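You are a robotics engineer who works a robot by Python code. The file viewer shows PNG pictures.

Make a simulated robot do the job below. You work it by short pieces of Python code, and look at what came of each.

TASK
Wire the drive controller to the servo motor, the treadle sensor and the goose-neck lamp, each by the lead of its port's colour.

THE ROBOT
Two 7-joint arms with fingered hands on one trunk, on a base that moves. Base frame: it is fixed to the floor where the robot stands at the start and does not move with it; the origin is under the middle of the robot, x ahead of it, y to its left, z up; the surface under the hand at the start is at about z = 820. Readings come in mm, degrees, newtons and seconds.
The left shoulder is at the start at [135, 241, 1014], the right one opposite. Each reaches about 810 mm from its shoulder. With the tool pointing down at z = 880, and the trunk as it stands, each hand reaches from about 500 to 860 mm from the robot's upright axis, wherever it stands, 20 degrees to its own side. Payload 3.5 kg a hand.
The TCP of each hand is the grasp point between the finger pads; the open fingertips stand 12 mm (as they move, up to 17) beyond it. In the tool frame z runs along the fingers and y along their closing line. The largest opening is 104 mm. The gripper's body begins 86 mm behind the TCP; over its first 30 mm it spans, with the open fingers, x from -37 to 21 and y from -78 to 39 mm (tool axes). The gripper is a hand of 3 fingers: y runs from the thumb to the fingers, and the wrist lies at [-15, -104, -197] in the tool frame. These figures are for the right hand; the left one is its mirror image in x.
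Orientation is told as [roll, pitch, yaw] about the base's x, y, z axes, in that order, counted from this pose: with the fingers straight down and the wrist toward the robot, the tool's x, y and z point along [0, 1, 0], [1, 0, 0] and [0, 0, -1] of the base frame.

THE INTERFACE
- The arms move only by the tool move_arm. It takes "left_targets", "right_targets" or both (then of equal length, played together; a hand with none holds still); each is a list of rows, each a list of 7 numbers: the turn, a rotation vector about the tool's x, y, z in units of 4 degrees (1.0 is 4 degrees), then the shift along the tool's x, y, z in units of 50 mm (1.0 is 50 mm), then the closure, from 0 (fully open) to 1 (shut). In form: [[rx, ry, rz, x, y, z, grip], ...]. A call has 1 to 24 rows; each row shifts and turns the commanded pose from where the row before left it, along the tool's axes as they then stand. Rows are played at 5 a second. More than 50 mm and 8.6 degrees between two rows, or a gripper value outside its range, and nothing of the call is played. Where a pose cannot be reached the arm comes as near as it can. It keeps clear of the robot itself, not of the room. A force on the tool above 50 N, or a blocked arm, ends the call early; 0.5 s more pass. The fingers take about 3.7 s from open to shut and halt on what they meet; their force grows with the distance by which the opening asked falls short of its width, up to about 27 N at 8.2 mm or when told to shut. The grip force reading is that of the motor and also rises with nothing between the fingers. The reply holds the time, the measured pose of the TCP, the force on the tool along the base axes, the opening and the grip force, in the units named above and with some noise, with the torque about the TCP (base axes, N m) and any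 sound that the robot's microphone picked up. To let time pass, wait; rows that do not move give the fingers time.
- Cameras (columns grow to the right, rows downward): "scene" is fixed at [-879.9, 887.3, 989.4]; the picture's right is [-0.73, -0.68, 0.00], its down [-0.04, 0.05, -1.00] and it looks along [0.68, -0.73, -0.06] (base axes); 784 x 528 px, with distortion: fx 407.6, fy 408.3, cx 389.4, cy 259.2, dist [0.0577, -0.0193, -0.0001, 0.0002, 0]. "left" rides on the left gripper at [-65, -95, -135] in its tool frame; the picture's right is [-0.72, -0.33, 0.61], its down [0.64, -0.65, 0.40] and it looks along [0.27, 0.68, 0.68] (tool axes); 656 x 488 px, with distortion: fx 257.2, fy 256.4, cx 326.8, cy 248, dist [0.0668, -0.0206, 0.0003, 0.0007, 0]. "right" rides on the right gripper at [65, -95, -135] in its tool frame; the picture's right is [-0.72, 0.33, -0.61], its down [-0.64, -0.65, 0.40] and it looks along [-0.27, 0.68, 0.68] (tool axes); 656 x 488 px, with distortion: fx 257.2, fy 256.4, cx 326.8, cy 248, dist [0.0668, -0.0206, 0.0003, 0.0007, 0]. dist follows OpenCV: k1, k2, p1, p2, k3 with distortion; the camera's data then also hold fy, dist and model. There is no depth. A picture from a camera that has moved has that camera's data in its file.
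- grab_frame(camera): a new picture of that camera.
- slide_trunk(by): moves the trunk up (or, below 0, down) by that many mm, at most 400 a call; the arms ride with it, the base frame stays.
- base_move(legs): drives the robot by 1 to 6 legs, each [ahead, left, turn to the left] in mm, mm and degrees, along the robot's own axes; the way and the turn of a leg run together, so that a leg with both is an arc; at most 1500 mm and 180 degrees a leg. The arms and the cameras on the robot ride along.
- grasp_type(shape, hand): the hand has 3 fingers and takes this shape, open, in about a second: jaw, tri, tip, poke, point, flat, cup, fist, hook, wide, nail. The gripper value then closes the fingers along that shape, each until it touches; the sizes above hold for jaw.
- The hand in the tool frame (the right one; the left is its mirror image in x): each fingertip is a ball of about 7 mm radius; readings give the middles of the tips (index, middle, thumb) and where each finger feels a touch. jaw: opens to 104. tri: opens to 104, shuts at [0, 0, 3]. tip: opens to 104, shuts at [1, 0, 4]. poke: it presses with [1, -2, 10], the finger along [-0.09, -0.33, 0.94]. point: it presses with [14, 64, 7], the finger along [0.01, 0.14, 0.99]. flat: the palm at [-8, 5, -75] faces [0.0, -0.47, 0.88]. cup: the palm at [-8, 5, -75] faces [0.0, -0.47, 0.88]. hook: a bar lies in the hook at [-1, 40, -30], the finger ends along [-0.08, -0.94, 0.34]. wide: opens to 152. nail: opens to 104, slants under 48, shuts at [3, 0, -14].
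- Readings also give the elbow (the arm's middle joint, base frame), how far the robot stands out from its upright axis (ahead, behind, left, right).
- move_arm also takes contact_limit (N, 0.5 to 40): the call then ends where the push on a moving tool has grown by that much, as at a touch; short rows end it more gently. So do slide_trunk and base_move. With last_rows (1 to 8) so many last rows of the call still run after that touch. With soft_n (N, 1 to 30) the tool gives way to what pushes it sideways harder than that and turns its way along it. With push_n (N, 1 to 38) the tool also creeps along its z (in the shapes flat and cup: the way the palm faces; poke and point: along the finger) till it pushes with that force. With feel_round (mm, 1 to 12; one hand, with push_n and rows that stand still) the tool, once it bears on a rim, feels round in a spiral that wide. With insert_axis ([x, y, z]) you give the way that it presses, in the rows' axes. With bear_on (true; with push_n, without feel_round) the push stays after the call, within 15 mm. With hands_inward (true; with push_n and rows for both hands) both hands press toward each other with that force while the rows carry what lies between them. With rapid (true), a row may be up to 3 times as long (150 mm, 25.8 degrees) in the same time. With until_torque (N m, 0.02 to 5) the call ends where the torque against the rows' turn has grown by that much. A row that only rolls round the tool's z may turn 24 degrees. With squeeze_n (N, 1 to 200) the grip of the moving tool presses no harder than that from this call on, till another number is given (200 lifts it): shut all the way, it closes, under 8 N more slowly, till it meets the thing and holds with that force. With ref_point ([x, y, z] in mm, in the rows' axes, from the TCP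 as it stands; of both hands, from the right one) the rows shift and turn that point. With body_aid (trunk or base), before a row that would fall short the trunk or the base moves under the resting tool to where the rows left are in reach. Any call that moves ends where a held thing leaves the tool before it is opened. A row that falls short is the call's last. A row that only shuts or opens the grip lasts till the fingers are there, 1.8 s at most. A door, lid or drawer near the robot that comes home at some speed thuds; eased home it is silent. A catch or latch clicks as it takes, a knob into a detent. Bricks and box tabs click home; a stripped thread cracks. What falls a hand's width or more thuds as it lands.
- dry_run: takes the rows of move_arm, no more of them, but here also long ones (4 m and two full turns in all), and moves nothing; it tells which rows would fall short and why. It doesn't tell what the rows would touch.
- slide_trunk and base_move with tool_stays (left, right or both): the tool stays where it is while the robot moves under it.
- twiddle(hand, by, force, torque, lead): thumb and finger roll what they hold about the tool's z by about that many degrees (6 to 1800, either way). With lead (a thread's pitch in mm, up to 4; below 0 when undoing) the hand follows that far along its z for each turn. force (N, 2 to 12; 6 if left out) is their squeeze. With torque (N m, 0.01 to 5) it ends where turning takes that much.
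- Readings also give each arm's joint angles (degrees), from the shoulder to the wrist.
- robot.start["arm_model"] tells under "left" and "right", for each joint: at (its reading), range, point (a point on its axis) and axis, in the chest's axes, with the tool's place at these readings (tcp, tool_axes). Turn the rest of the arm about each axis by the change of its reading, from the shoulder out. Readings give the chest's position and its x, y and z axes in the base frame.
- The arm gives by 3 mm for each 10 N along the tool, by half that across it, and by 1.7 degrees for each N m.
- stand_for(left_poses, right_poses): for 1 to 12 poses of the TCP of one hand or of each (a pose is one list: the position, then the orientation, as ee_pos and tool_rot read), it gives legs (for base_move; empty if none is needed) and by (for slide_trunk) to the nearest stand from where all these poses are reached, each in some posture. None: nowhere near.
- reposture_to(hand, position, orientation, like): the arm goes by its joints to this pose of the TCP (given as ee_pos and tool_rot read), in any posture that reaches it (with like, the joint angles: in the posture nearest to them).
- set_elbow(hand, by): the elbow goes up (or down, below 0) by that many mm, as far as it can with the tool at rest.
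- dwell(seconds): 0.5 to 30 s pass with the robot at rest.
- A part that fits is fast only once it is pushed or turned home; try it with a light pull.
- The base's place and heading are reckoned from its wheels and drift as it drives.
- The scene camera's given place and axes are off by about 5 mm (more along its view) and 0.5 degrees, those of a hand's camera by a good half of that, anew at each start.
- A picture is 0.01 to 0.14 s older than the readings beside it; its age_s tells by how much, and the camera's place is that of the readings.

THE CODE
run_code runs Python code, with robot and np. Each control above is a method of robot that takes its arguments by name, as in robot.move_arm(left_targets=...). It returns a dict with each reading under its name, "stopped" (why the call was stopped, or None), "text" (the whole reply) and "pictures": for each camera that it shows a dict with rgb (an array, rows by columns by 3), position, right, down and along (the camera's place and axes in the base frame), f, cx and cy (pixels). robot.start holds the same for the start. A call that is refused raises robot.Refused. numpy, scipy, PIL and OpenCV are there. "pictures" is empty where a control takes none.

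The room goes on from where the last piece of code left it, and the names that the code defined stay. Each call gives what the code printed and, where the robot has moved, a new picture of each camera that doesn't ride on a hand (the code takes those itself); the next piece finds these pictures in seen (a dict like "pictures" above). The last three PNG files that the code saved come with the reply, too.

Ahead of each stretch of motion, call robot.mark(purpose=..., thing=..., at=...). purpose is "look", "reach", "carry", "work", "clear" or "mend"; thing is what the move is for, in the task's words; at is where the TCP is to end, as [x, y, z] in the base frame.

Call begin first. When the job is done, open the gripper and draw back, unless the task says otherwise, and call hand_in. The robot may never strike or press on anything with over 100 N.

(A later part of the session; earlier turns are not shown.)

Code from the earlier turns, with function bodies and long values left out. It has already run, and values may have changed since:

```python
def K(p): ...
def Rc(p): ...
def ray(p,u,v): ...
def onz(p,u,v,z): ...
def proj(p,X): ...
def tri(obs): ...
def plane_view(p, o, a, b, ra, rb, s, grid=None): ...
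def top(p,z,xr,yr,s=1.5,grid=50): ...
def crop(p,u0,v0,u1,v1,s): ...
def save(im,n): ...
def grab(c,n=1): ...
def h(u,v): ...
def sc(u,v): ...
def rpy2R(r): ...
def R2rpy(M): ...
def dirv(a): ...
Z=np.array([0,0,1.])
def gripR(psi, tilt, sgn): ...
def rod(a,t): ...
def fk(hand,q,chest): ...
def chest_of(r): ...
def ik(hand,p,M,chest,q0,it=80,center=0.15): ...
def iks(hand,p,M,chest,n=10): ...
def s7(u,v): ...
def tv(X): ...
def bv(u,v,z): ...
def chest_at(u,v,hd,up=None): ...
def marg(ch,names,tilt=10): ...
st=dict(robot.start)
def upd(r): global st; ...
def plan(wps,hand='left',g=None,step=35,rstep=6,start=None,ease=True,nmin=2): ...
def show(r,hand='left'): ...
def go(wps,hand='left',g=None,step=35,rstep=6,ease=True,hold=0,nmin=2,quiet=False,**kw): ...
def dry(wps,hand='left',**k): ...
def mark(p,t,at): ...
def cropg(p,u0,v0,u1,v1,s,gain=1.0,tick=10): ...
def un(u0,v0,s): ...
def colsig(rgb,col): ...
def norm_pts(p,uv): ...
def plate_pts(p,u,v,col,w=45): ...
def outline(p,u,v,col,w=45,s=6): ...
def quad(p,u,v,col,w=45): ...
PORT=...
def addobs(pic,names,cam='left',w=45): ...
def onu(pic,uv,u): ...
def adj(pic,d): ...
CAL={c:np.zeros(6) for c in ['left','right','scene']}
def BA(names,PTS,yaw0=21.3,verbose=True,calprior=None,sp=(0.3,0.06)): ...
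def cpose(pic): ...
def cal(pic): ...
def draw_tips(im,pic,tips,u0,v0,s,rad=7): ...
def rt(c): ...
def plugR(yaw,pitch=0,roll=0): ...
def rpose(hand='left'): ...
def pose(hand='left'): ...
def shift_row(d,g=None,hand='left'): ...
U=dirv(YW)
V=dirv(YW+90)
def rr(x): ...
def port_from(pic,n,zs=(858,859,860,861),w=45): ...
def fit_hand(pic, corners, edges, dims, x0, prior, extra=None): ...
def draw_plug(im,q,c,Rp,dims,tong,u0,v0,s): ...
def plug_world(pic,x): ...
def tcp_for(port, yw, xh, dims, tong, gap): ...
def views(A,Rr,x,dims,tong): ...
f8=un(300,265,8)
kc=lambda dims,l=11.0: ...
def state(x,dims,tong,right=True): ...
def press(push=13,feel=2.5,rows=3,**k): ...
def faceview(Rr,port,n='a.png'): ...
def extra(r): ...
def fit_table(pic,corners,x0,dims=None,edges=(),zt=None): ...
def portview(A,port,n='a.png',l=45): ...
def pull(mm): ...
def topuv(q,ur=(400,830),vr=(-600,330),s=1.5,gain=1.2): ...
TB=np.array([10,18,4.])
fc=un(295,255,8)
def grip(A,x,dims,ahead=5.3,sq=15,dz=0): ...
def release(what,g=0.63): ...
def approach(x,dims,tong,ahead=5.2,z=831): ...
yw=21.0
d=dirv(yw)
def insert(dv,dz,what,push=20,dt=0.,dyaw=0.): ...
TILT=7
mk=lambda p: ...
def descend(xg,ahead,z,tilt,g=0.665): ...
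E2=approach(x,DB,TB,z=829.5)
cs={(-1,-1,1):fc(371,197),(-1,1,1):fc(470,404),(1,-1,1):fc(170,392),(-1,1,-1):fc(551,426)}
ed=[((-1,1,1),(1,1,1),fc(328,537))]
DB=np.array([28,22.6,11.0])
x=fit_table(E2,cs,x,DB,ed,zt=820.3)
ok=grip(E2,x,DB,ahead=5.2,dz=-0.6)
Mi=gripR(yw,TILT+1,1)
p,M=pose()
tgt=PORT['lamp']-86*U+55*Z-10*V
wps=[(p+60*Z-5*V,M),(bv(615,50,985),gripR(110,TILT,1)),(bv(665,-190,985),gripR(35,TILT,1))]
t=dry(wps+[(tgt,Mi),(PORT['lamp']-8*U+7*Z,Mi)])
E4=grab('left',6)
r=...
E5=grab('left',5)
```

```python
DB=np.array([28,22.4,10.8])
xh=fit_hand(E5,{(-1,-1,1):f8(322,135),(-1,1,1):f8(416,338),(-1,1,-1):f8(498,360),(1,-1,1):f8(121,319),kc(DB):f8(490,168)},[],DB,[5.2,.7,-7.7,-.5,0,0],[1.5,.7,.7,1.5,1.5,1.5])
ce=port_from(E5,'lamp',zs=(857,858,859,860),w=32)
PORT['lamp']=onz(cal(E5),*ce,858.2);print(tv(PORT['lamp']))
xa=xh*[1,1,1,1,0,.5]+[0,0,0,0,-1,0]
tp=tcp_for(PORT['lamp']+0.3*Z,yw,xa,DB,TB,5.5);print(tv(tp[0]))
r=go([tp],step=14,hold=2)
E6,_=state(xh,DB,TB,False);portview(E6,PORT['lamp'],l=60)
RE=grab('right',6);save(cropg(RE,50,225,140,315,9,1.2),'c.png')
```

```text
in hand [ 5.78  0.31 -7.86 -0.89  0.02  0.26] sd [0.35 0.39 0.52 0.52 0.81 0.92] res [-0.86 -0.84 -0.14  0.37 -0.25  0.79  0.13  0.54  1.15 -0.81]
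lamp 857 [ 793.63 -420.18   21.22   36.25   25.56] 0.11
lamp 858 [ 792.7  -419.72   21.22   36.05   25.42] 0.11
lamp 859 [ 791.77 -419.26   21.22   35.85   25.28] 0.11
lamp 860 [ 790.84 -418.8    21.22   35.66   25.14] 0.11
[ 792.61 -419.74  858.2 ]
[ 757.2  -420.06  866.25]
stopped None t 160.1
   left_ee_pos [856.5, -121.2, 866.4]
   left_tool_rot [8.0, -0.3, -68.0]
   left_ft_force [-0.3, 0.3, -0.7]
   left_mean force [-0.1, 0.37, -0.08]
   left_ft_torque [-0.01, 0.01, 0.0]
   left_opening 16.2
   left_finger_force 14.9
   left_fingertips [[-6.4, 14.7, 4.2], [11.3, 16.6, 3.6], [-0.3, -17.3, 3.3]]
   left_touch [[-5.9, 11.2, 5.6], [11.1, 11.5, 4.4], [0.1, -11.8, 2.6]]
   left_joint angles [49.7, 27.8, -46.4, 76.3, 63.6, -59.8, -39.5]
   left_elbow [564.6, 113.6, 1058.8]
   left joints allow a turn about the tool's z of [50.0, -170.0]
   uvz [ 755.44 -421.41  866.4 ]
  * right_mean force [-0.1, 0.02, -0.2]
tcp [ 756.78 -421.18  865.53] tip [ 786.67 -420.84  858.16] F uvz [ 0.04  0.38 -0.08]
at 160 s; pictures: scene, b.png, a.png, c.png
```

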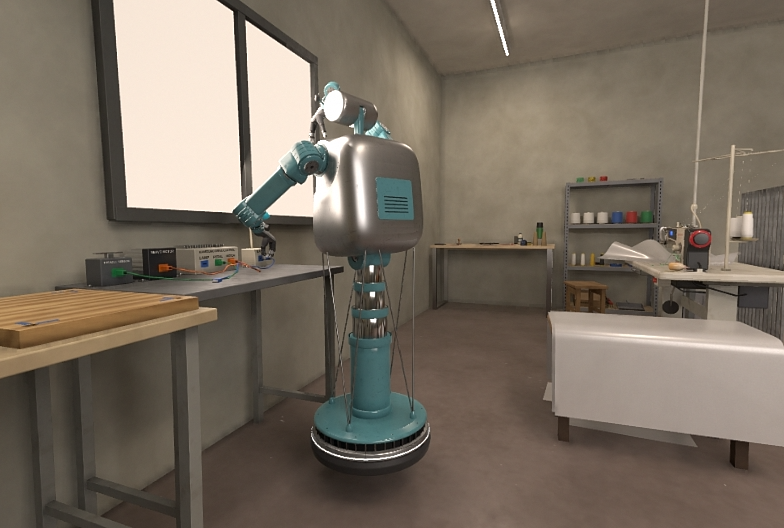

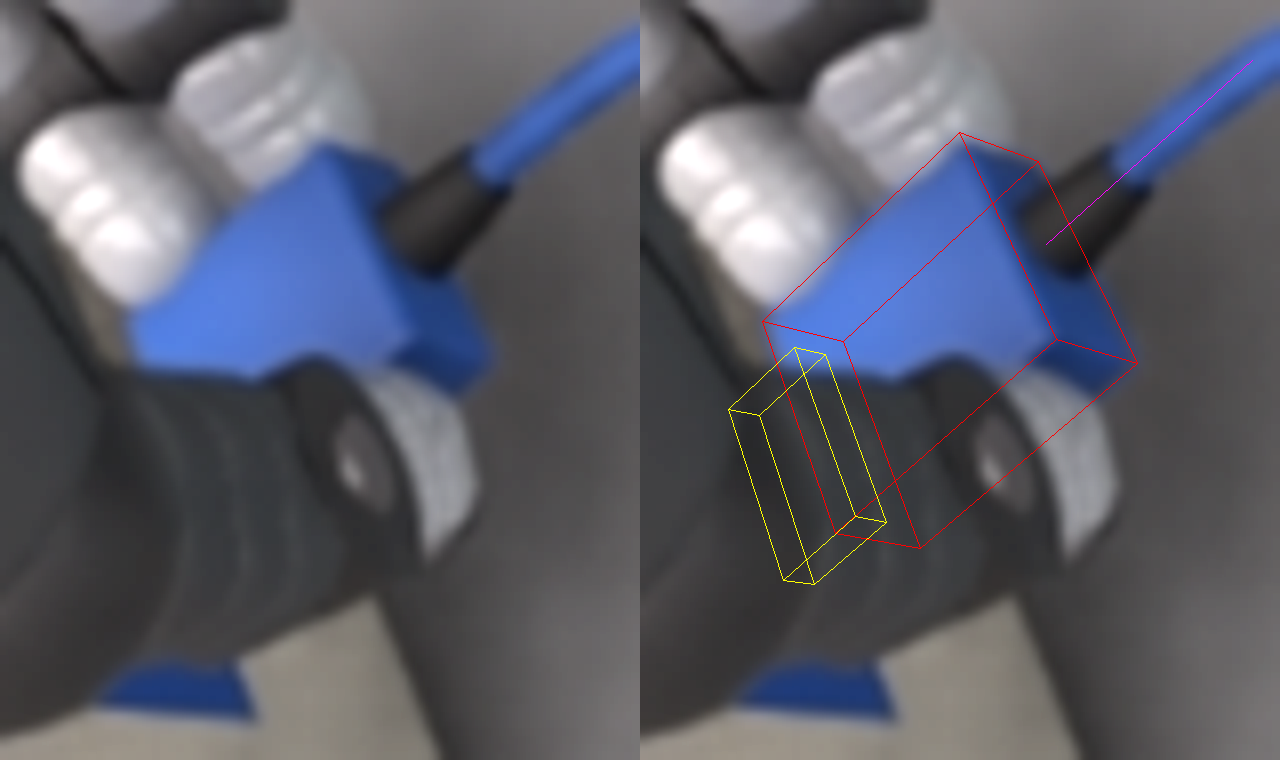

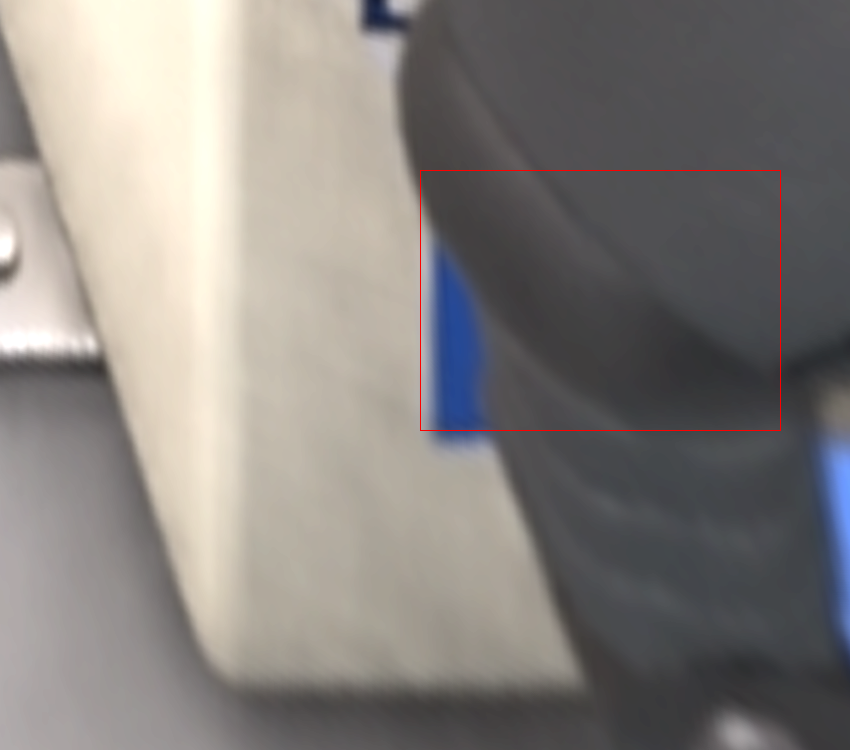

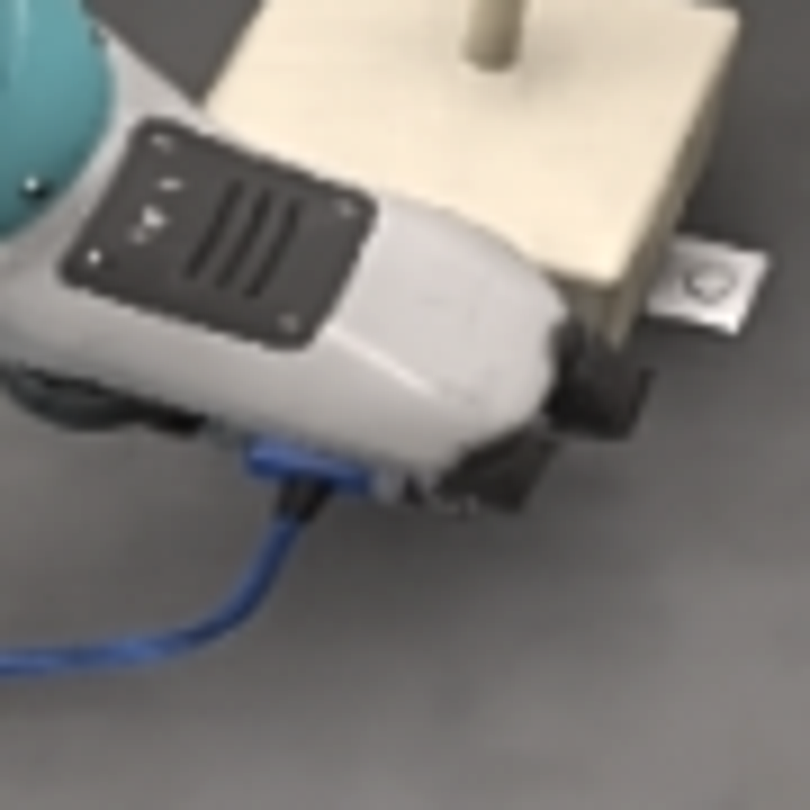

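```python
def enter(dv,dz,what,n=5):
    mark('work',what,pose()[0]+14*d)
    r=upd(robot.move_arm(left_targets=[shift_row(1.2*d+dv/2*V+dz/2*Z)]*2+[shift_row(1.2*d)]*n,contact_limit=4));extra(r);print(tv(np.array(r['left_ee_pos'])),r['left_tool_rot'])
def tipview(A,x,dims,tong):
    c,Rp=plug_world(A,x);portview(A,c+Rp[:,0]*(dims[0]/2+tong[0]),l=60)
enter(0.5,0.4,'blue lead into the goose-neck lamp')
E7,_=state(xh,DB,TB,False);tipview(E7,xh,DB,TB)
```

```text
['time_s: 161.7']
[ 761.5  -421.82  867.5 ] [7.9, -0.3, -68.0]
tcp [ 764.12 -421.94  866.96] tip [ 794.03 -421.58  859.66] F uvz [-2.29  0.45 -0.3 ]
at 162 s; pictures: scene, b.png, a.png
```

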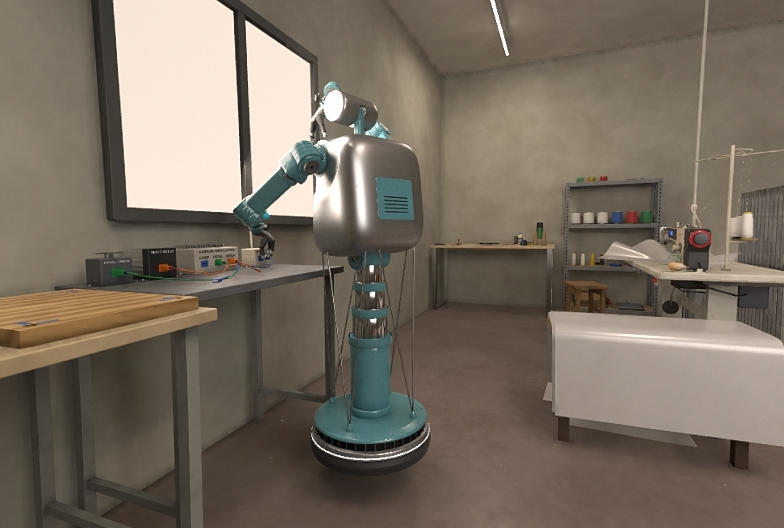

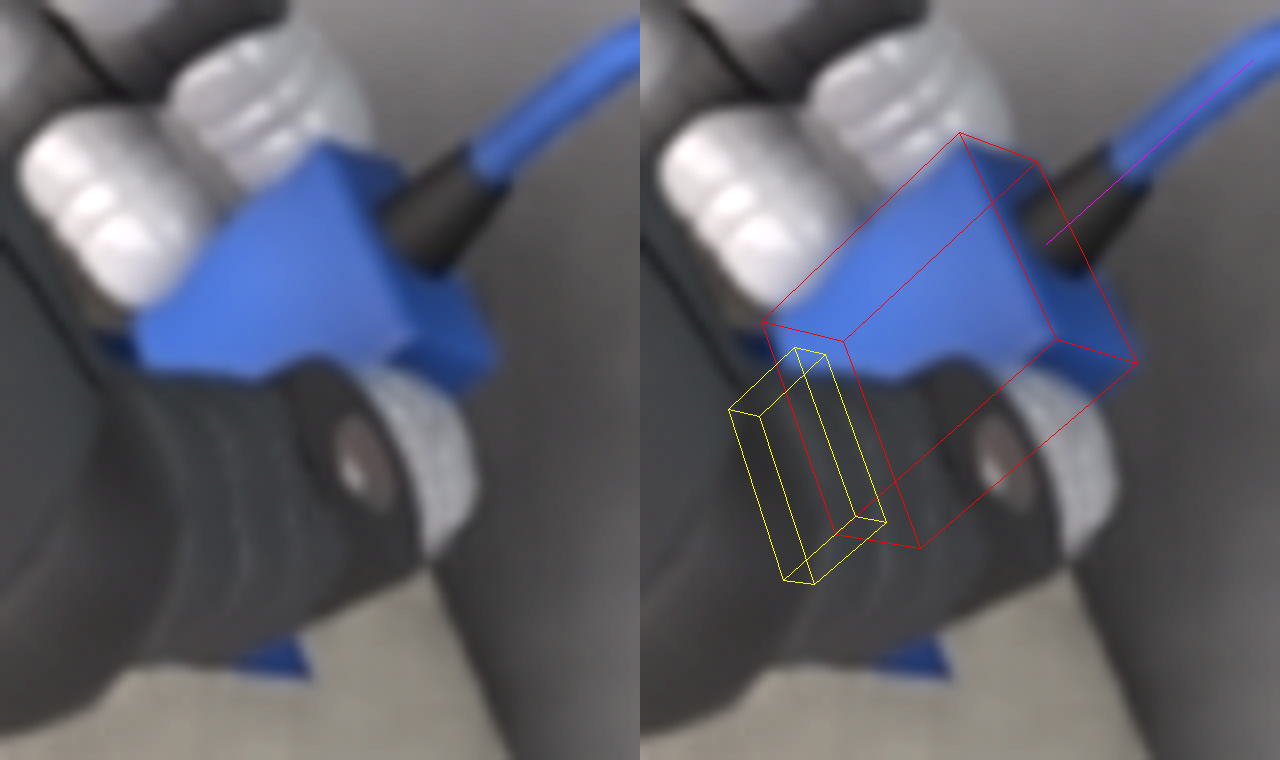

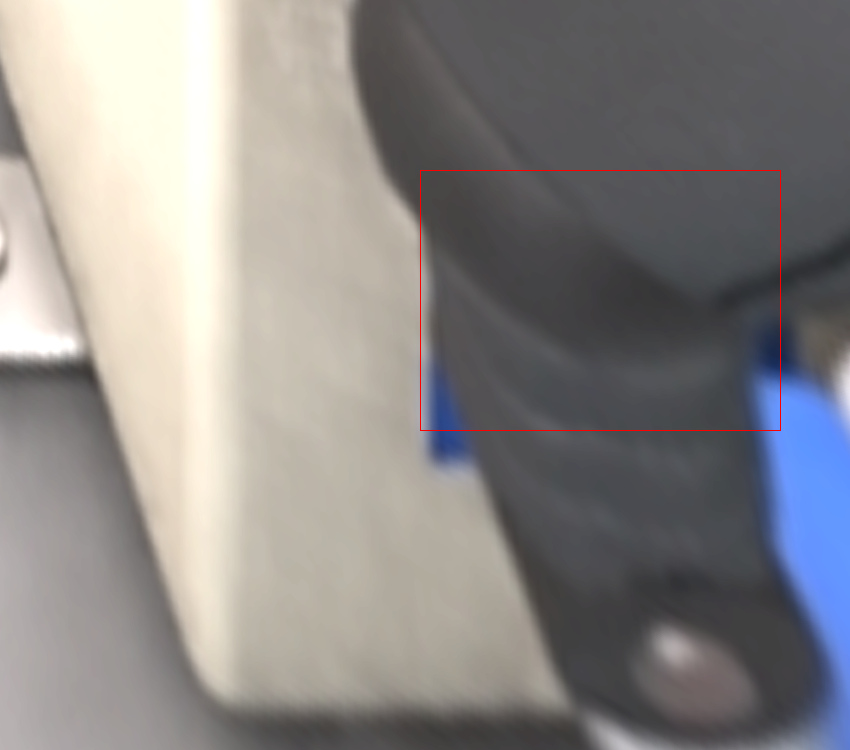

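```python
r=press(push=20,feel=2.5,squeeze_n=18)
E8,_=state(xh,DB,TB,False)
if 'snap' in str(r.get('heard')): r=pull(5.5)
save(cropg(grab('scene',3),100,225,300,295,7,1.2),'c.png')
```

```text
stopped stopped in row 3 (left hand): it sank and bears again, or is held from two sides; the commanded pose is now the measured one t 167.4
   left_ee_pos [871.2, -114.7, 866.4]
   left_tool_rot [6.5, -0.2, -69.3]
   left_ft_force [-6.1, -2.0, 1.3]
   left_mean force [-6.64, -2.14, 0.35]
   left_ft_torque [0.0, 0.0, 0.01]
   left_opening 16.3
   left_finger_force 18.7
   left_fingertips [[-6.4, 14.7, 4.2], [9.1, 15.1, 4.2], [-1.4, -17.9, 2.8]]
   left_touch [[-5.7, 9.1, 4.0], [11.4, 9.5, 3.6], [-2.6, -12.9, 2.8]]
   left_joint angles [52.7, 25.4, -45.6, 68.4, 67.6, -61.1, -45.9]
   left_elbow [576.4, 104.8, 1066.8]
   left joints allow a turn about the tool's z of [40.0, -160.0]
   uvz [ 771.5  -420.64  866.4 ]
  * right_mean force [-0.02, -0.01, -0.01]
  * the left tool went since the first touch [7.9, 2.2, -0.5]
  * heard snap
  * stopped in row 3 (left hand) it sank and bears again, or is held from two sides; the commanded pose is now the measured one
['time_s: 167.4', "left joints allow a turn about the tool's z of: [40.0, -160.0]", 'the left tool went since the first touch: [7.9, 2.2, -0.5]', 'heard: snap', 'stopped in row 3 (left hand): it sank and bears again, or is held from two sides; the commanded pose is now the measured one']
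tcp [ 773.7  -422.69  867.91] tip [ 803.41 -422.94  859.83] F uvz [-6.97  0.39  0.35]
['time_s: 168.5']
F [ 2.73  0.71 -0.54] [3.36 0.1  0.5 ] tcp [ 770.59 -420.87  866.93]
at 169 s; pictures: scene, b.png, c.png
```

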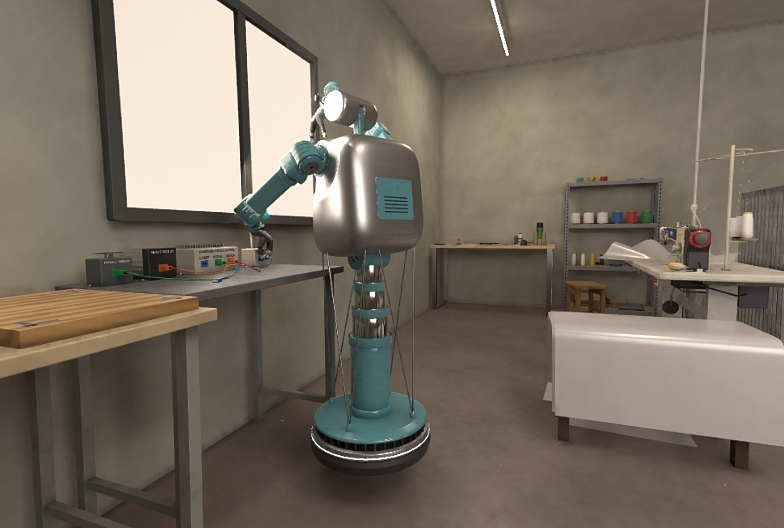

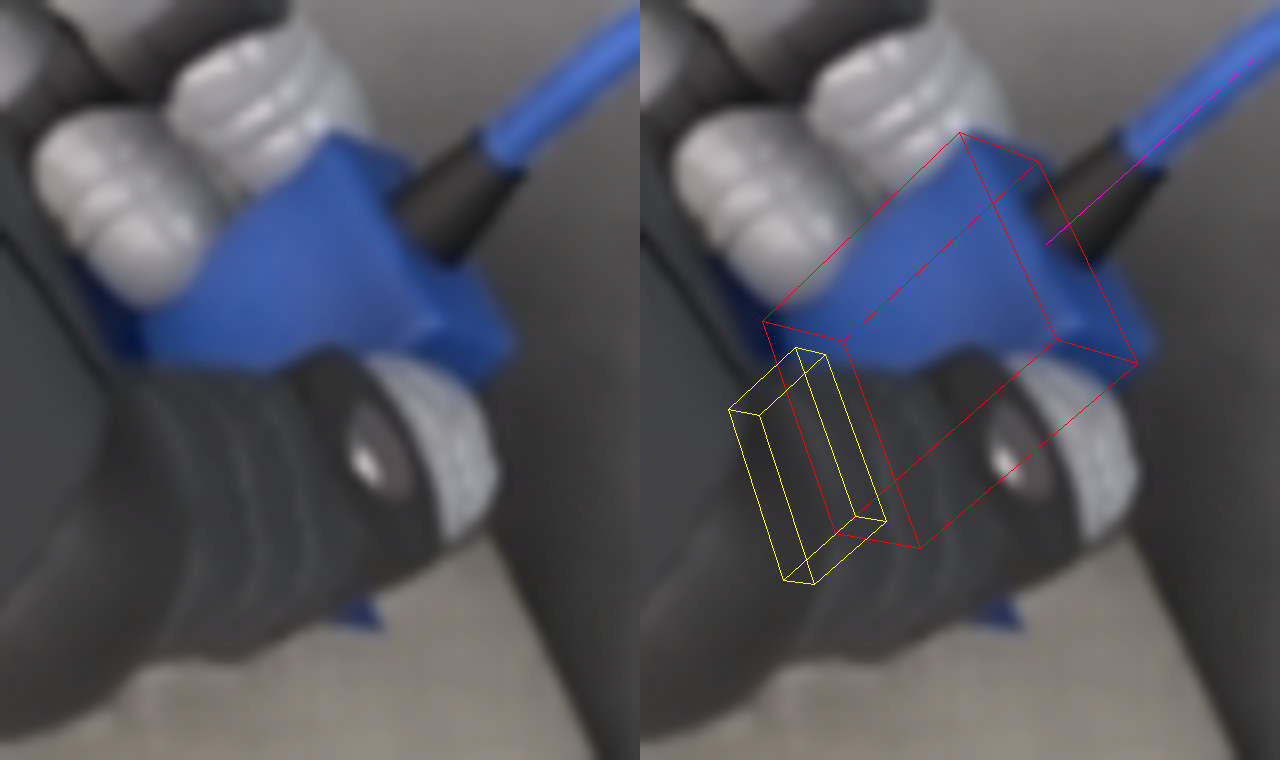

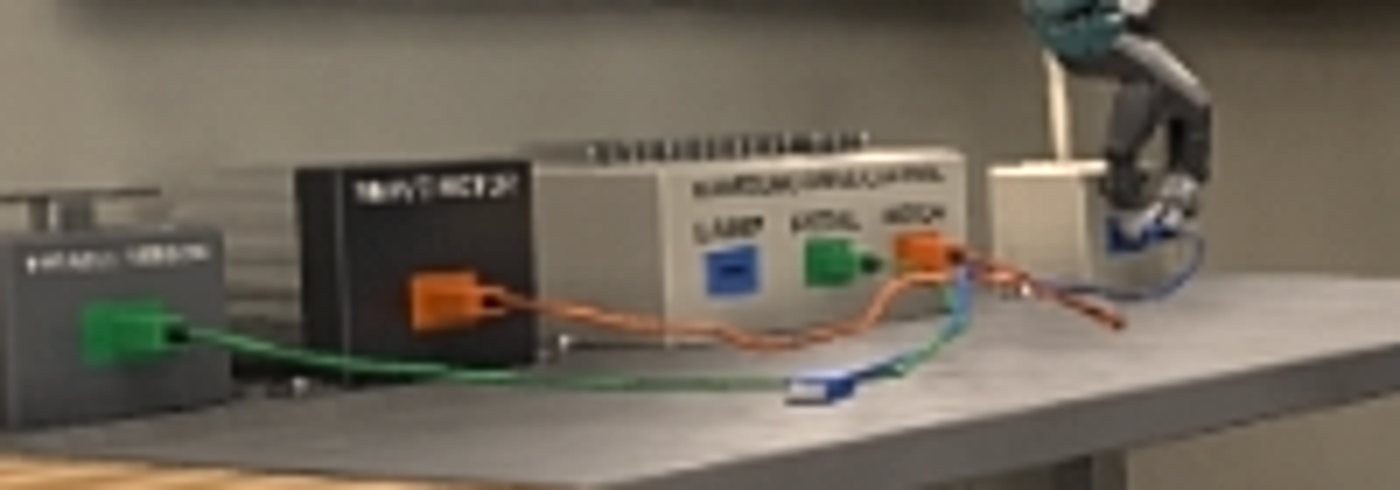

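```python
b2=bv(542,108,825.5);a2=150
pg=b2-5.3*dirv(a2)+7.5*Z;Mg=gripR(a2,TILT,1)
p,M=pose()
mid=(bv(625,-70,975),gripR(92,TILT,1))
t=dry([(p-20*U+48*Z,gripR(yw,8,1)),(bv(700,-280,970),gripR(45,TILT,1)),mid,(pg+60*Z,Mg),(pg-2*Z,Mg)]);print(t)
p,M=release('blue lead',0.61)
mark('reach','blue lead, second plug',pg)
r=go([(p-20*U+48*Z,gripR(yw,8,1)),(bv(700,-280,970),gripR(45,TILT,1)),mid],step=32,rstep=6.5)
F1=grab('left',4);RF=grab('right',3)
save(cropg(F1,0,0,656,488,2,1.1),'a.png');save(topuv(cal(F1)),'b.png');save(cropg(RF,30,205,160,335,6,1.2),'c.png')
```

```text
left hand would fall short: row 6, 7, 8, 9, 10, 11 (row 6: joint 4 at its end (1 is at the shoulder); short by 42.0 mm and 9.0 degrees; another posture of the arm reaches the last pose; with body_aid the robot looks for a place from which the rows are in reach)
left fingertips at the last pose, as now bent (base frame): [[482.0, 301.0, 827.0], [467.0, 309.0, 829.0], [460.0, 275.0, 829.0]]
['time_s: 170.6']
42.8
stopped None t 173.9
   left_ee_pos [645.3, 113.5, 973.4]
   left_tool_rot [7.0, -0.3, -10.0]
   left_ft_force [-0.2, 0.4, 0.7]
   left_ft_torque [-0.01, -0.01, 0.02]
   left_opening 40.7
   left_finger_force 0.1
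   left_fingertips [[-6.1, 27.5, 4.6], [10.9, 26.4, 3.5], [-0.2, -28.8, 1.8]]
   left_joint angles [11.4, 108.5, -36.7, 143.9, 29.6, -43.2, 73.6]
   left_elbow [383.2, 296.9, 1323.6]
   left hand out of reach, approached as far as the arm can row 14 (row 14: joint 4 at its end (1 is at the shoulder); short by 30.0 mm and 6.0 degrees)
   left joints allow a turn about the tool's z of [290.0, 0.0]
   uvz [ 642.89 -126.42  973.4 ]
at 174 s; pictures: scene, a.png, b.png, c.png
```

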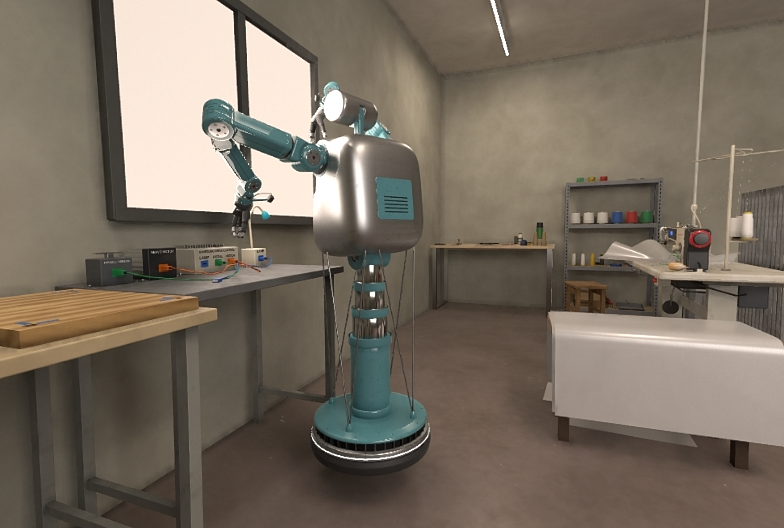

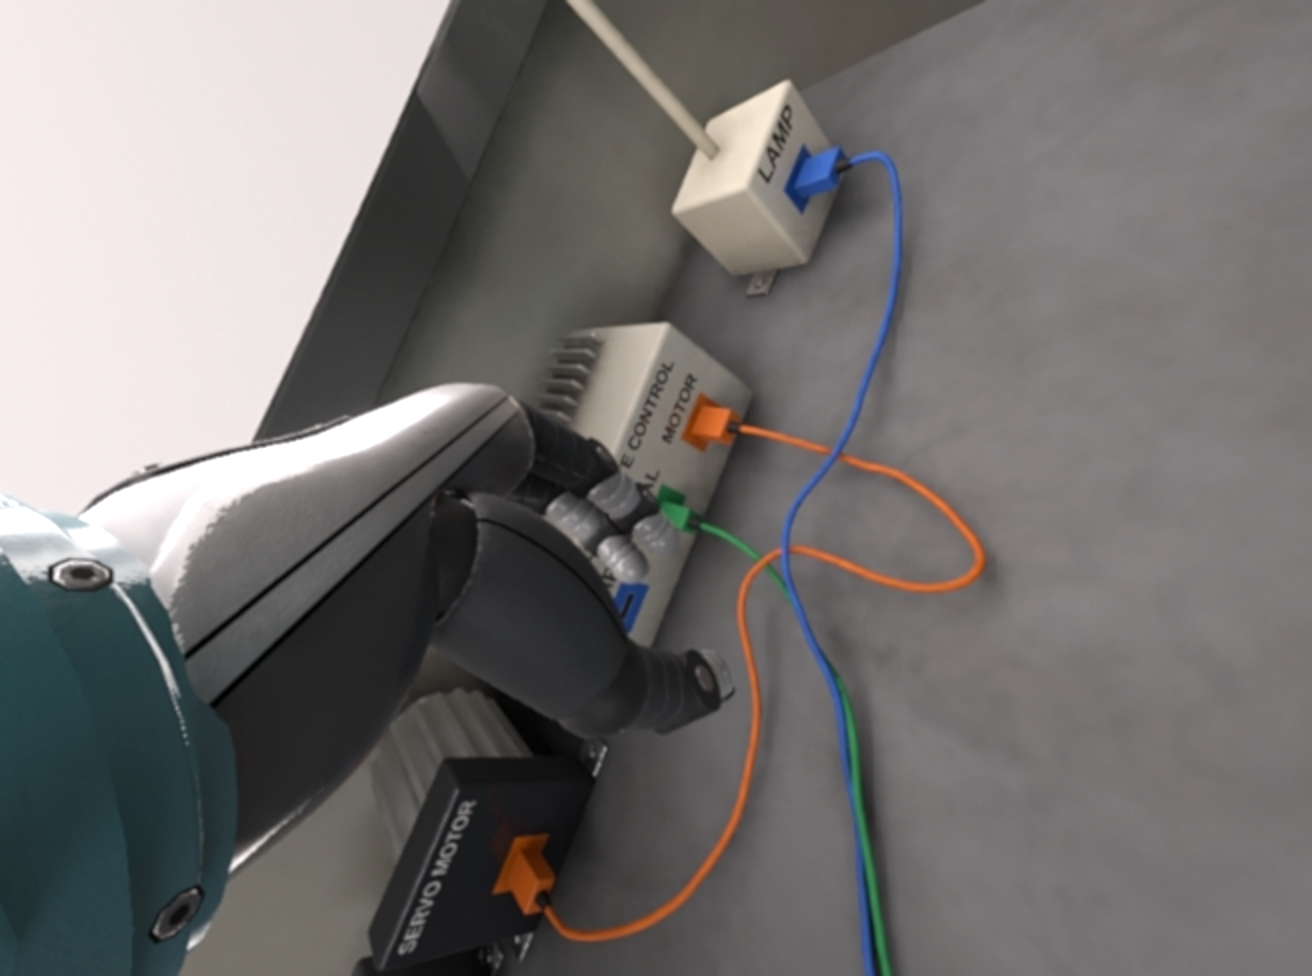

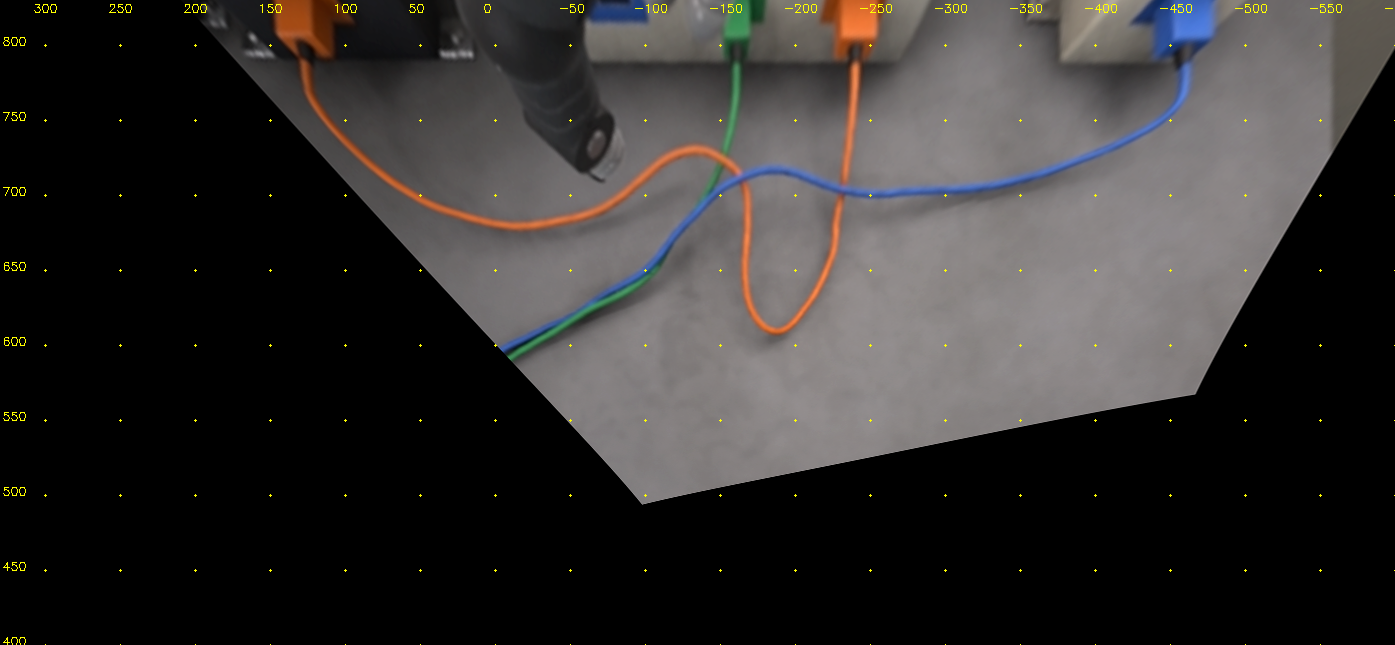

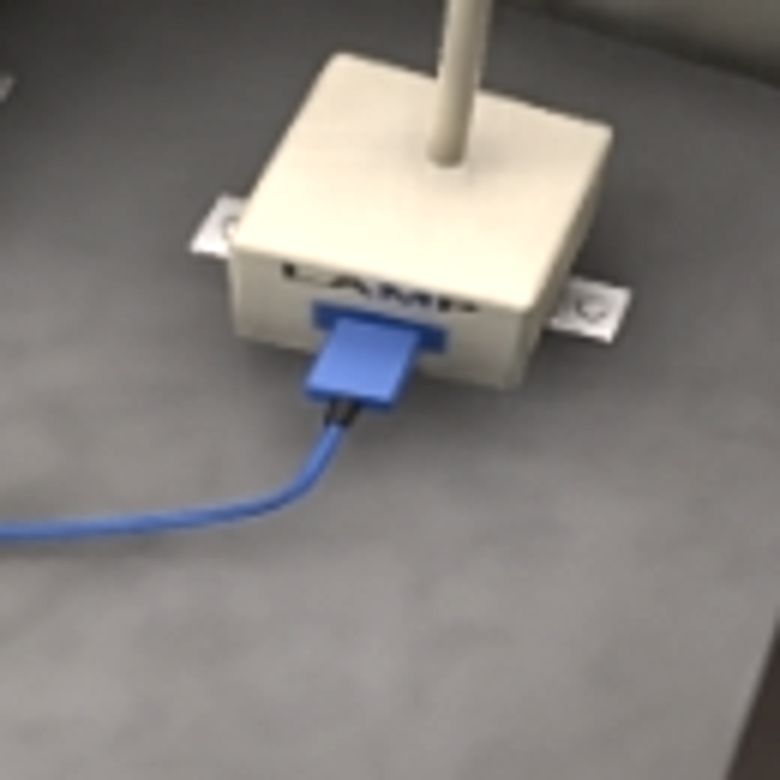

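```python
print(robot.dry_run(left_targets=[shift_row([0,0,0])])['text']);p,M=rpose();print([p+M@np.array(t) for t in st['left_fingertips']])
SF=grab('scene',6);q=adj(SF,CAL['scene']);dd=ray(q,216.7,279.7)
for v in [110,80,50]: print(tv(q['position']+dd*(v-V@q['position'])/(V@dd)))
save(cropg(SF,195,262,245,292,22,1.2),'c.png')
b2=bv(553,80,825.5);a2=141
pg=b2-5.3*dirv(a2)+7.5*Z;Mg=gripR(a2,TILT,1)
for w in [[(bv(665,-20,940),gripR(85,TILT,1)),(bv(610,65,915),gripR(112,TILT,1))],[(bv(680,0,940),gripR(90,TILT,1)),(bv(620,80,905),gripR(125,TILT,1))]]:
    print(dry(w+[(pg+45*Z,Mg),(pg-2*Z,Mg)]))
    q_=st['left_joint angles']
    for pp,MM in w+[(pg+45*Z,Mg),(pg,Mg)]:
        q_,e,m=ik('left',pp,MM,chest_of(st),q_);print(q_,round(e))
```

```text
every row is in reach
left fingertips at the last pose, as now bent (base frame): [[674.0, 102.0, 968.0], [675.0, 119.0, 970.0], [619.0, 118.0, 970.0]]
[array([671.46, 103.31, 968.23]), array([673.26, 119.99, 971.39]), array([616.95, 118.52, 971.44])]
[530.63 110.   827.93]
[560.6   80.   823.22]
[590.57  50.   818.52]
every row is in reach
left fingertips at the last pose, as now bent (base frame): [[514.0, 286.0, 827.0], [501.0, 295.0, 830.0], [474.0, 246.0, 829.0]]
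[ 32.15 113.05 -69.12 130.59  22.82 -24.43  71.37] 0
[ 42.71 118.34 -92.67 133.79   3.43 -36.18 102.81] 0
[ 36.27 109.49 -96.54 138.83   4.3  -63.11 130.03] 0
[ 22.76 100.55 -89.27 131.78  -0.46 -64.53 137.75] 0
every row is in reach
left fingertips at the last pose, as now bent (base frame): [[514.0, 286.0, 827.0], [501.0, 296.0, 830.0], [475.0, 246.0, 829.0]]
[ 32.33 112.75 -68.74 127.11  26.13 -24.74  71.76] 0
[ 41.57 114.34 -90.11 131.6   11.01 -45.11 108.19] 0
[ 36.25 109.49 -96.53 138.83   4.3  -63.11 130.04] 0
[ 22.76 100.55 -89.27 131.78  -0.46 -64.53 137.75] 0
at 174 s; pictures: scene, c.png
```

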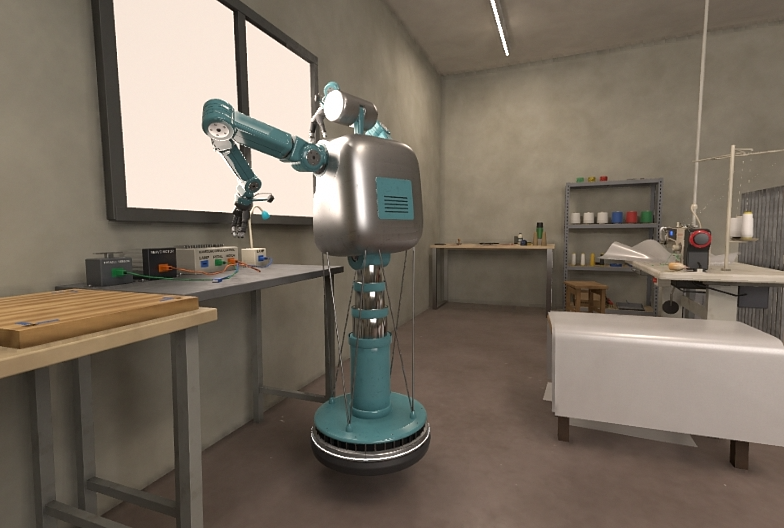

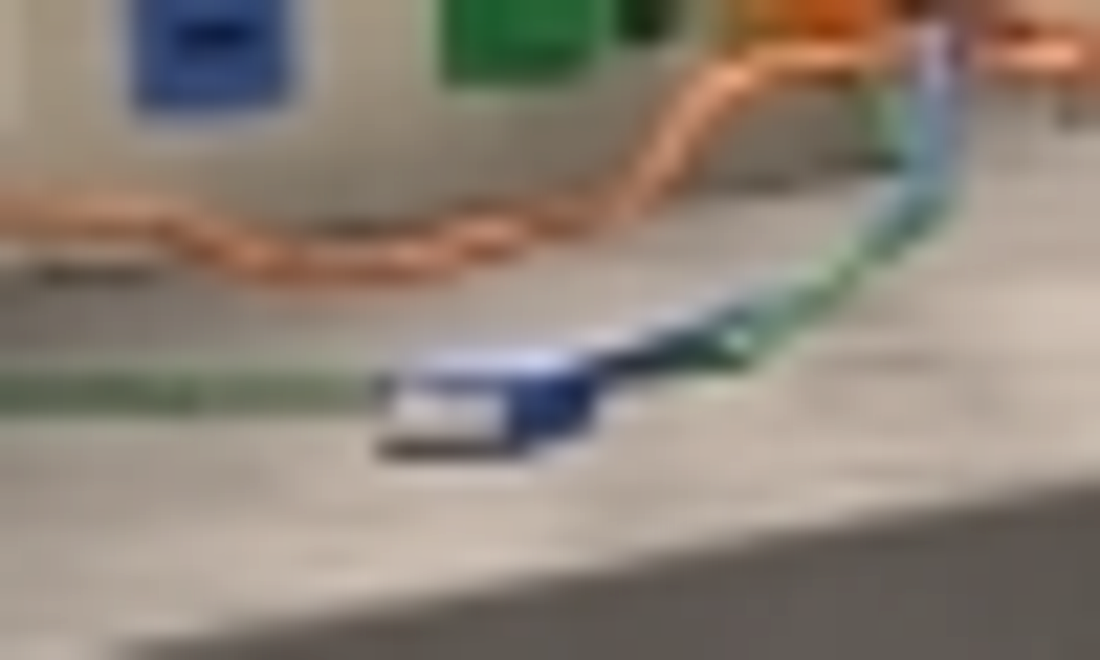

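```python
b2=bv(549,92,825.5);a2=141
pg=b2-5.3*dirv(a2)+7.5*Z;Mg=gripR(a2,TILT,1)
w=[(bv(665,-20,940),gripR(85,TILT,1)),(bv(610,65,915),gripR(112,TILT,1)),(pg+48*Z,Mg)]
t=robot.dry_run(left_targets=plan(w,step=30,rstep=6.5))['text'];print(t)
if t.startswith('every'):
    mark('reach','blue lead, second plug',pg)
    r=go(w,step=30,rstep=6.5)
F2=grab('left',6)
save(cropg(F2,0,0,656,488,2,1.0),'a.png')
save(cropg(F2,325,270,415,360,9,1.1),'c.png');save(topuv(cal(F2),(470,720),(-80,220),3),'b.png')
```

```text
every row is in reach
left fingertips at the last pose, as now bent (base frame): [[507.0, 296.0, 878.0], [493.0, 305.0, 880.0], [467.0, 256.0, 880.0]]
stopped None t 177.3
   left_ee_pos [483.3, 276.8, 883.9]
   left_tool_rot [7.0, 0.3, 51.1]
   left_ft_force [-0.1, -0.1, -0.2]
   left_ft_torque [-0.01, -0.03, -0.02]
   left_opening 40.7
   left_finger_force 0.1
   left_fingertips [[-6.1, 27.5, 4.6], [10.9, 26.4, 3.5], [-0.2, -28.8, 1.8]]
   left_joint angles [42.5, 112.2, -101.9, 138.9, 4.6, -60.9, 127.1]
   left_elbow [312.2, 297.9, 1309.5]
   left joints allow a turn about the tool's z of [340.0, -70.0]
   uvz [550.54  84.26 883.9 ]
at 177 s; pictures: scene, a.png, c.png, b.png
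```

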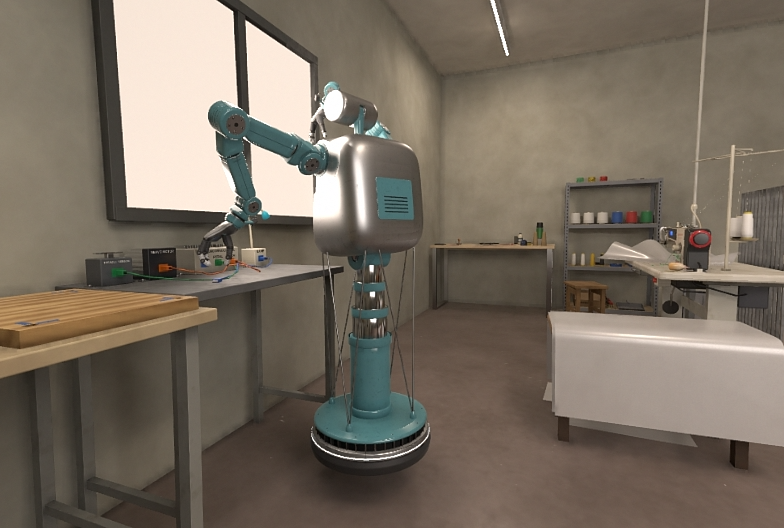

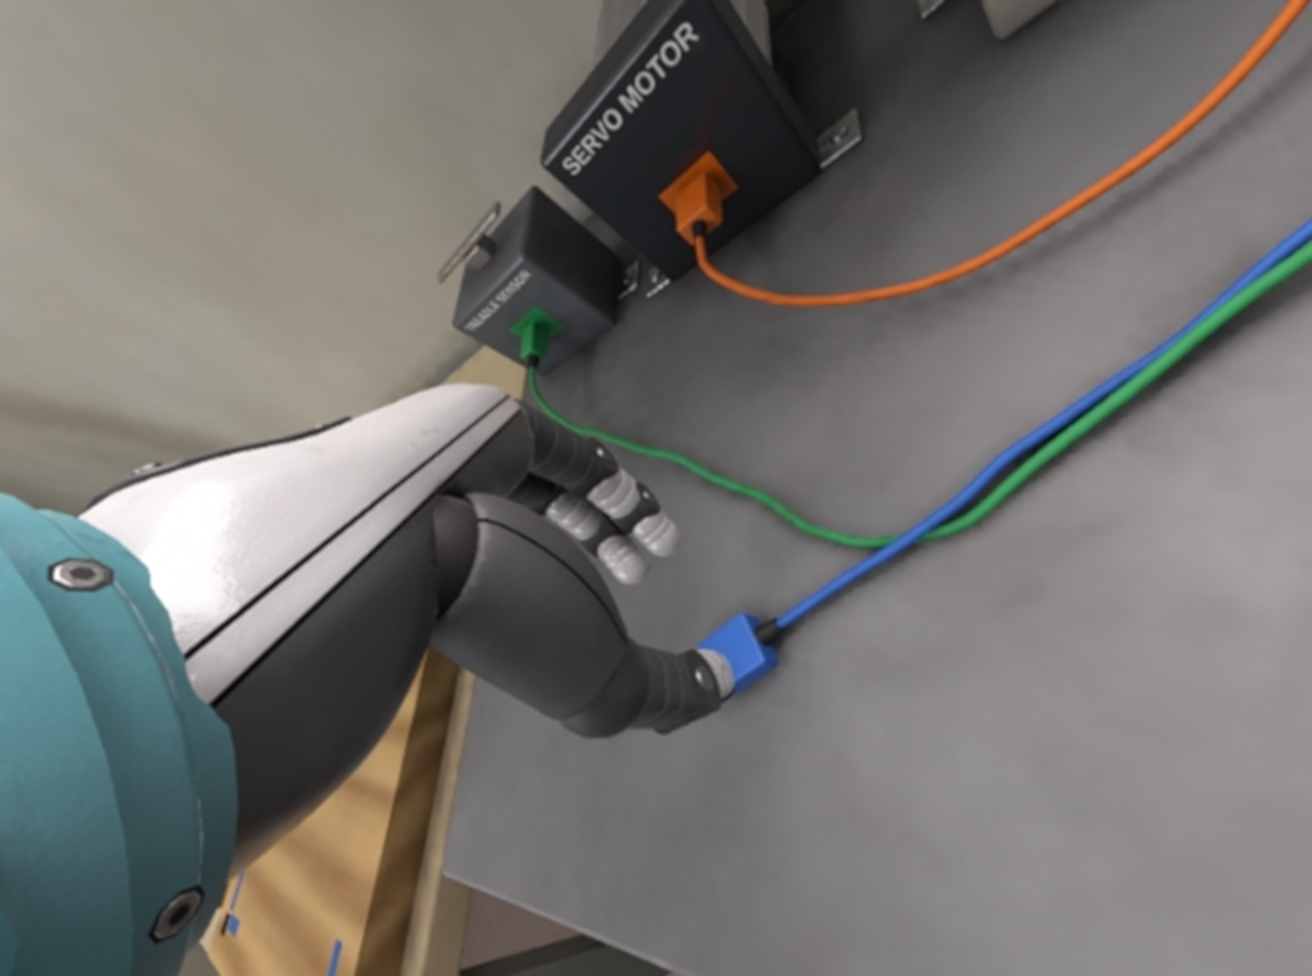

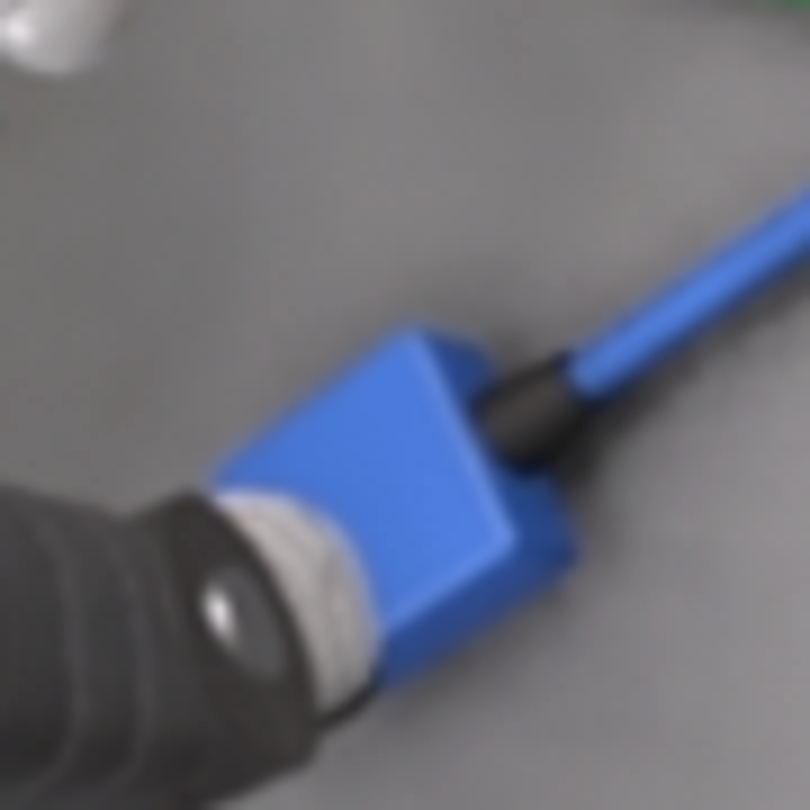

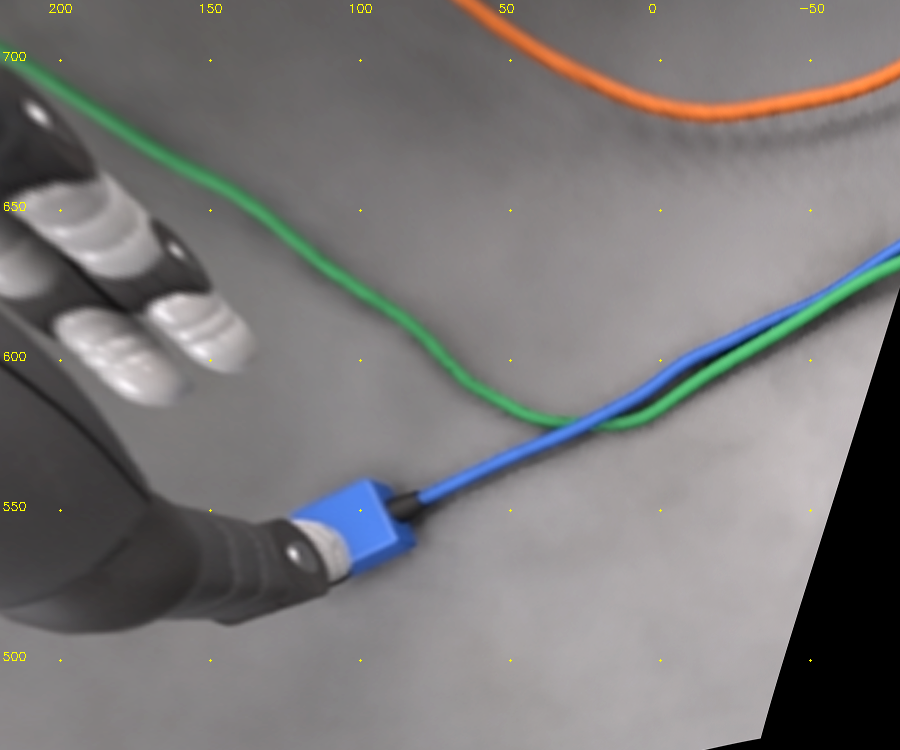

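```python
fb=un(325,270,9);ZT=820.3
cs={(-1,-1,1):fb(415,320),(-1,1,1):fb(516,542),(-1,1,-1):fb(588,560),kc(DB):fb(582,378)}
ed=[((-1,1,1),(1,1,1),fb(385,638)),((-1,-1,1),(1,-1,1),fb(222,471)),((-1,1,-1),(1,1,-1),fb(395,691))]
x=fit_table(F2,cs,[*b2[:2],a2],DB,ed);print(cpose(F2)[0])
F3=approach(x,DB,TB,z=829.5)
```

```text
on table [470.28 288.46 137.46] res [-0.34  0.52  0.14  0.27 -0.31 -0.12  0.61 -0.48 -0.06 -0.04 -0.13]
[485.29 278.74 882.72]
stopped stopped in row 4 (left hand): the force on the tool changed by as much as was asked; the commanded pose now lies on the row's line, as far along as the tool got t 180.3
   left_ee_pos [474.6, 284.7, 834.1]
   left_tool_rot [6.9, -0.4, 47.3]
   left_ft_force [0.0, -0.2, 1.0]
   left_ft_torque [0.03, -0.03, -0.01]
   left_opening 35.3
   left_finger_force 0.1
   left_fingertips [[-6.8, 24.4, 4.2], [10.7, 24.1, 4.0], [0.5, -26.5, 3.1]]
   left_touch [[-9.3, 26.0, 12.8], None, None]
   left_joint angles [41.1, 104.1, -109.8, 130.5, -7.5, -59.5, 135.4]
   left_elbow [338.3, 309.9, 1278.6]
   left joints allow a turn about the tool's z of [50.0, -70.0]
   uvz [545.27  94.76 834.1 ]
  * stopped in row 4 (left hand) the force on the tool changed by as much as was asked; the commanded pose now lies on the row's line, as far along as the tool got
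[474.78 286.21 832.52] [ 6.92 -0.43 47.49] aim [474.79 285.68 829.5 ]
[ 4.83  1.38 -6.82]
at 180 s; pictures: scene, b.png
```

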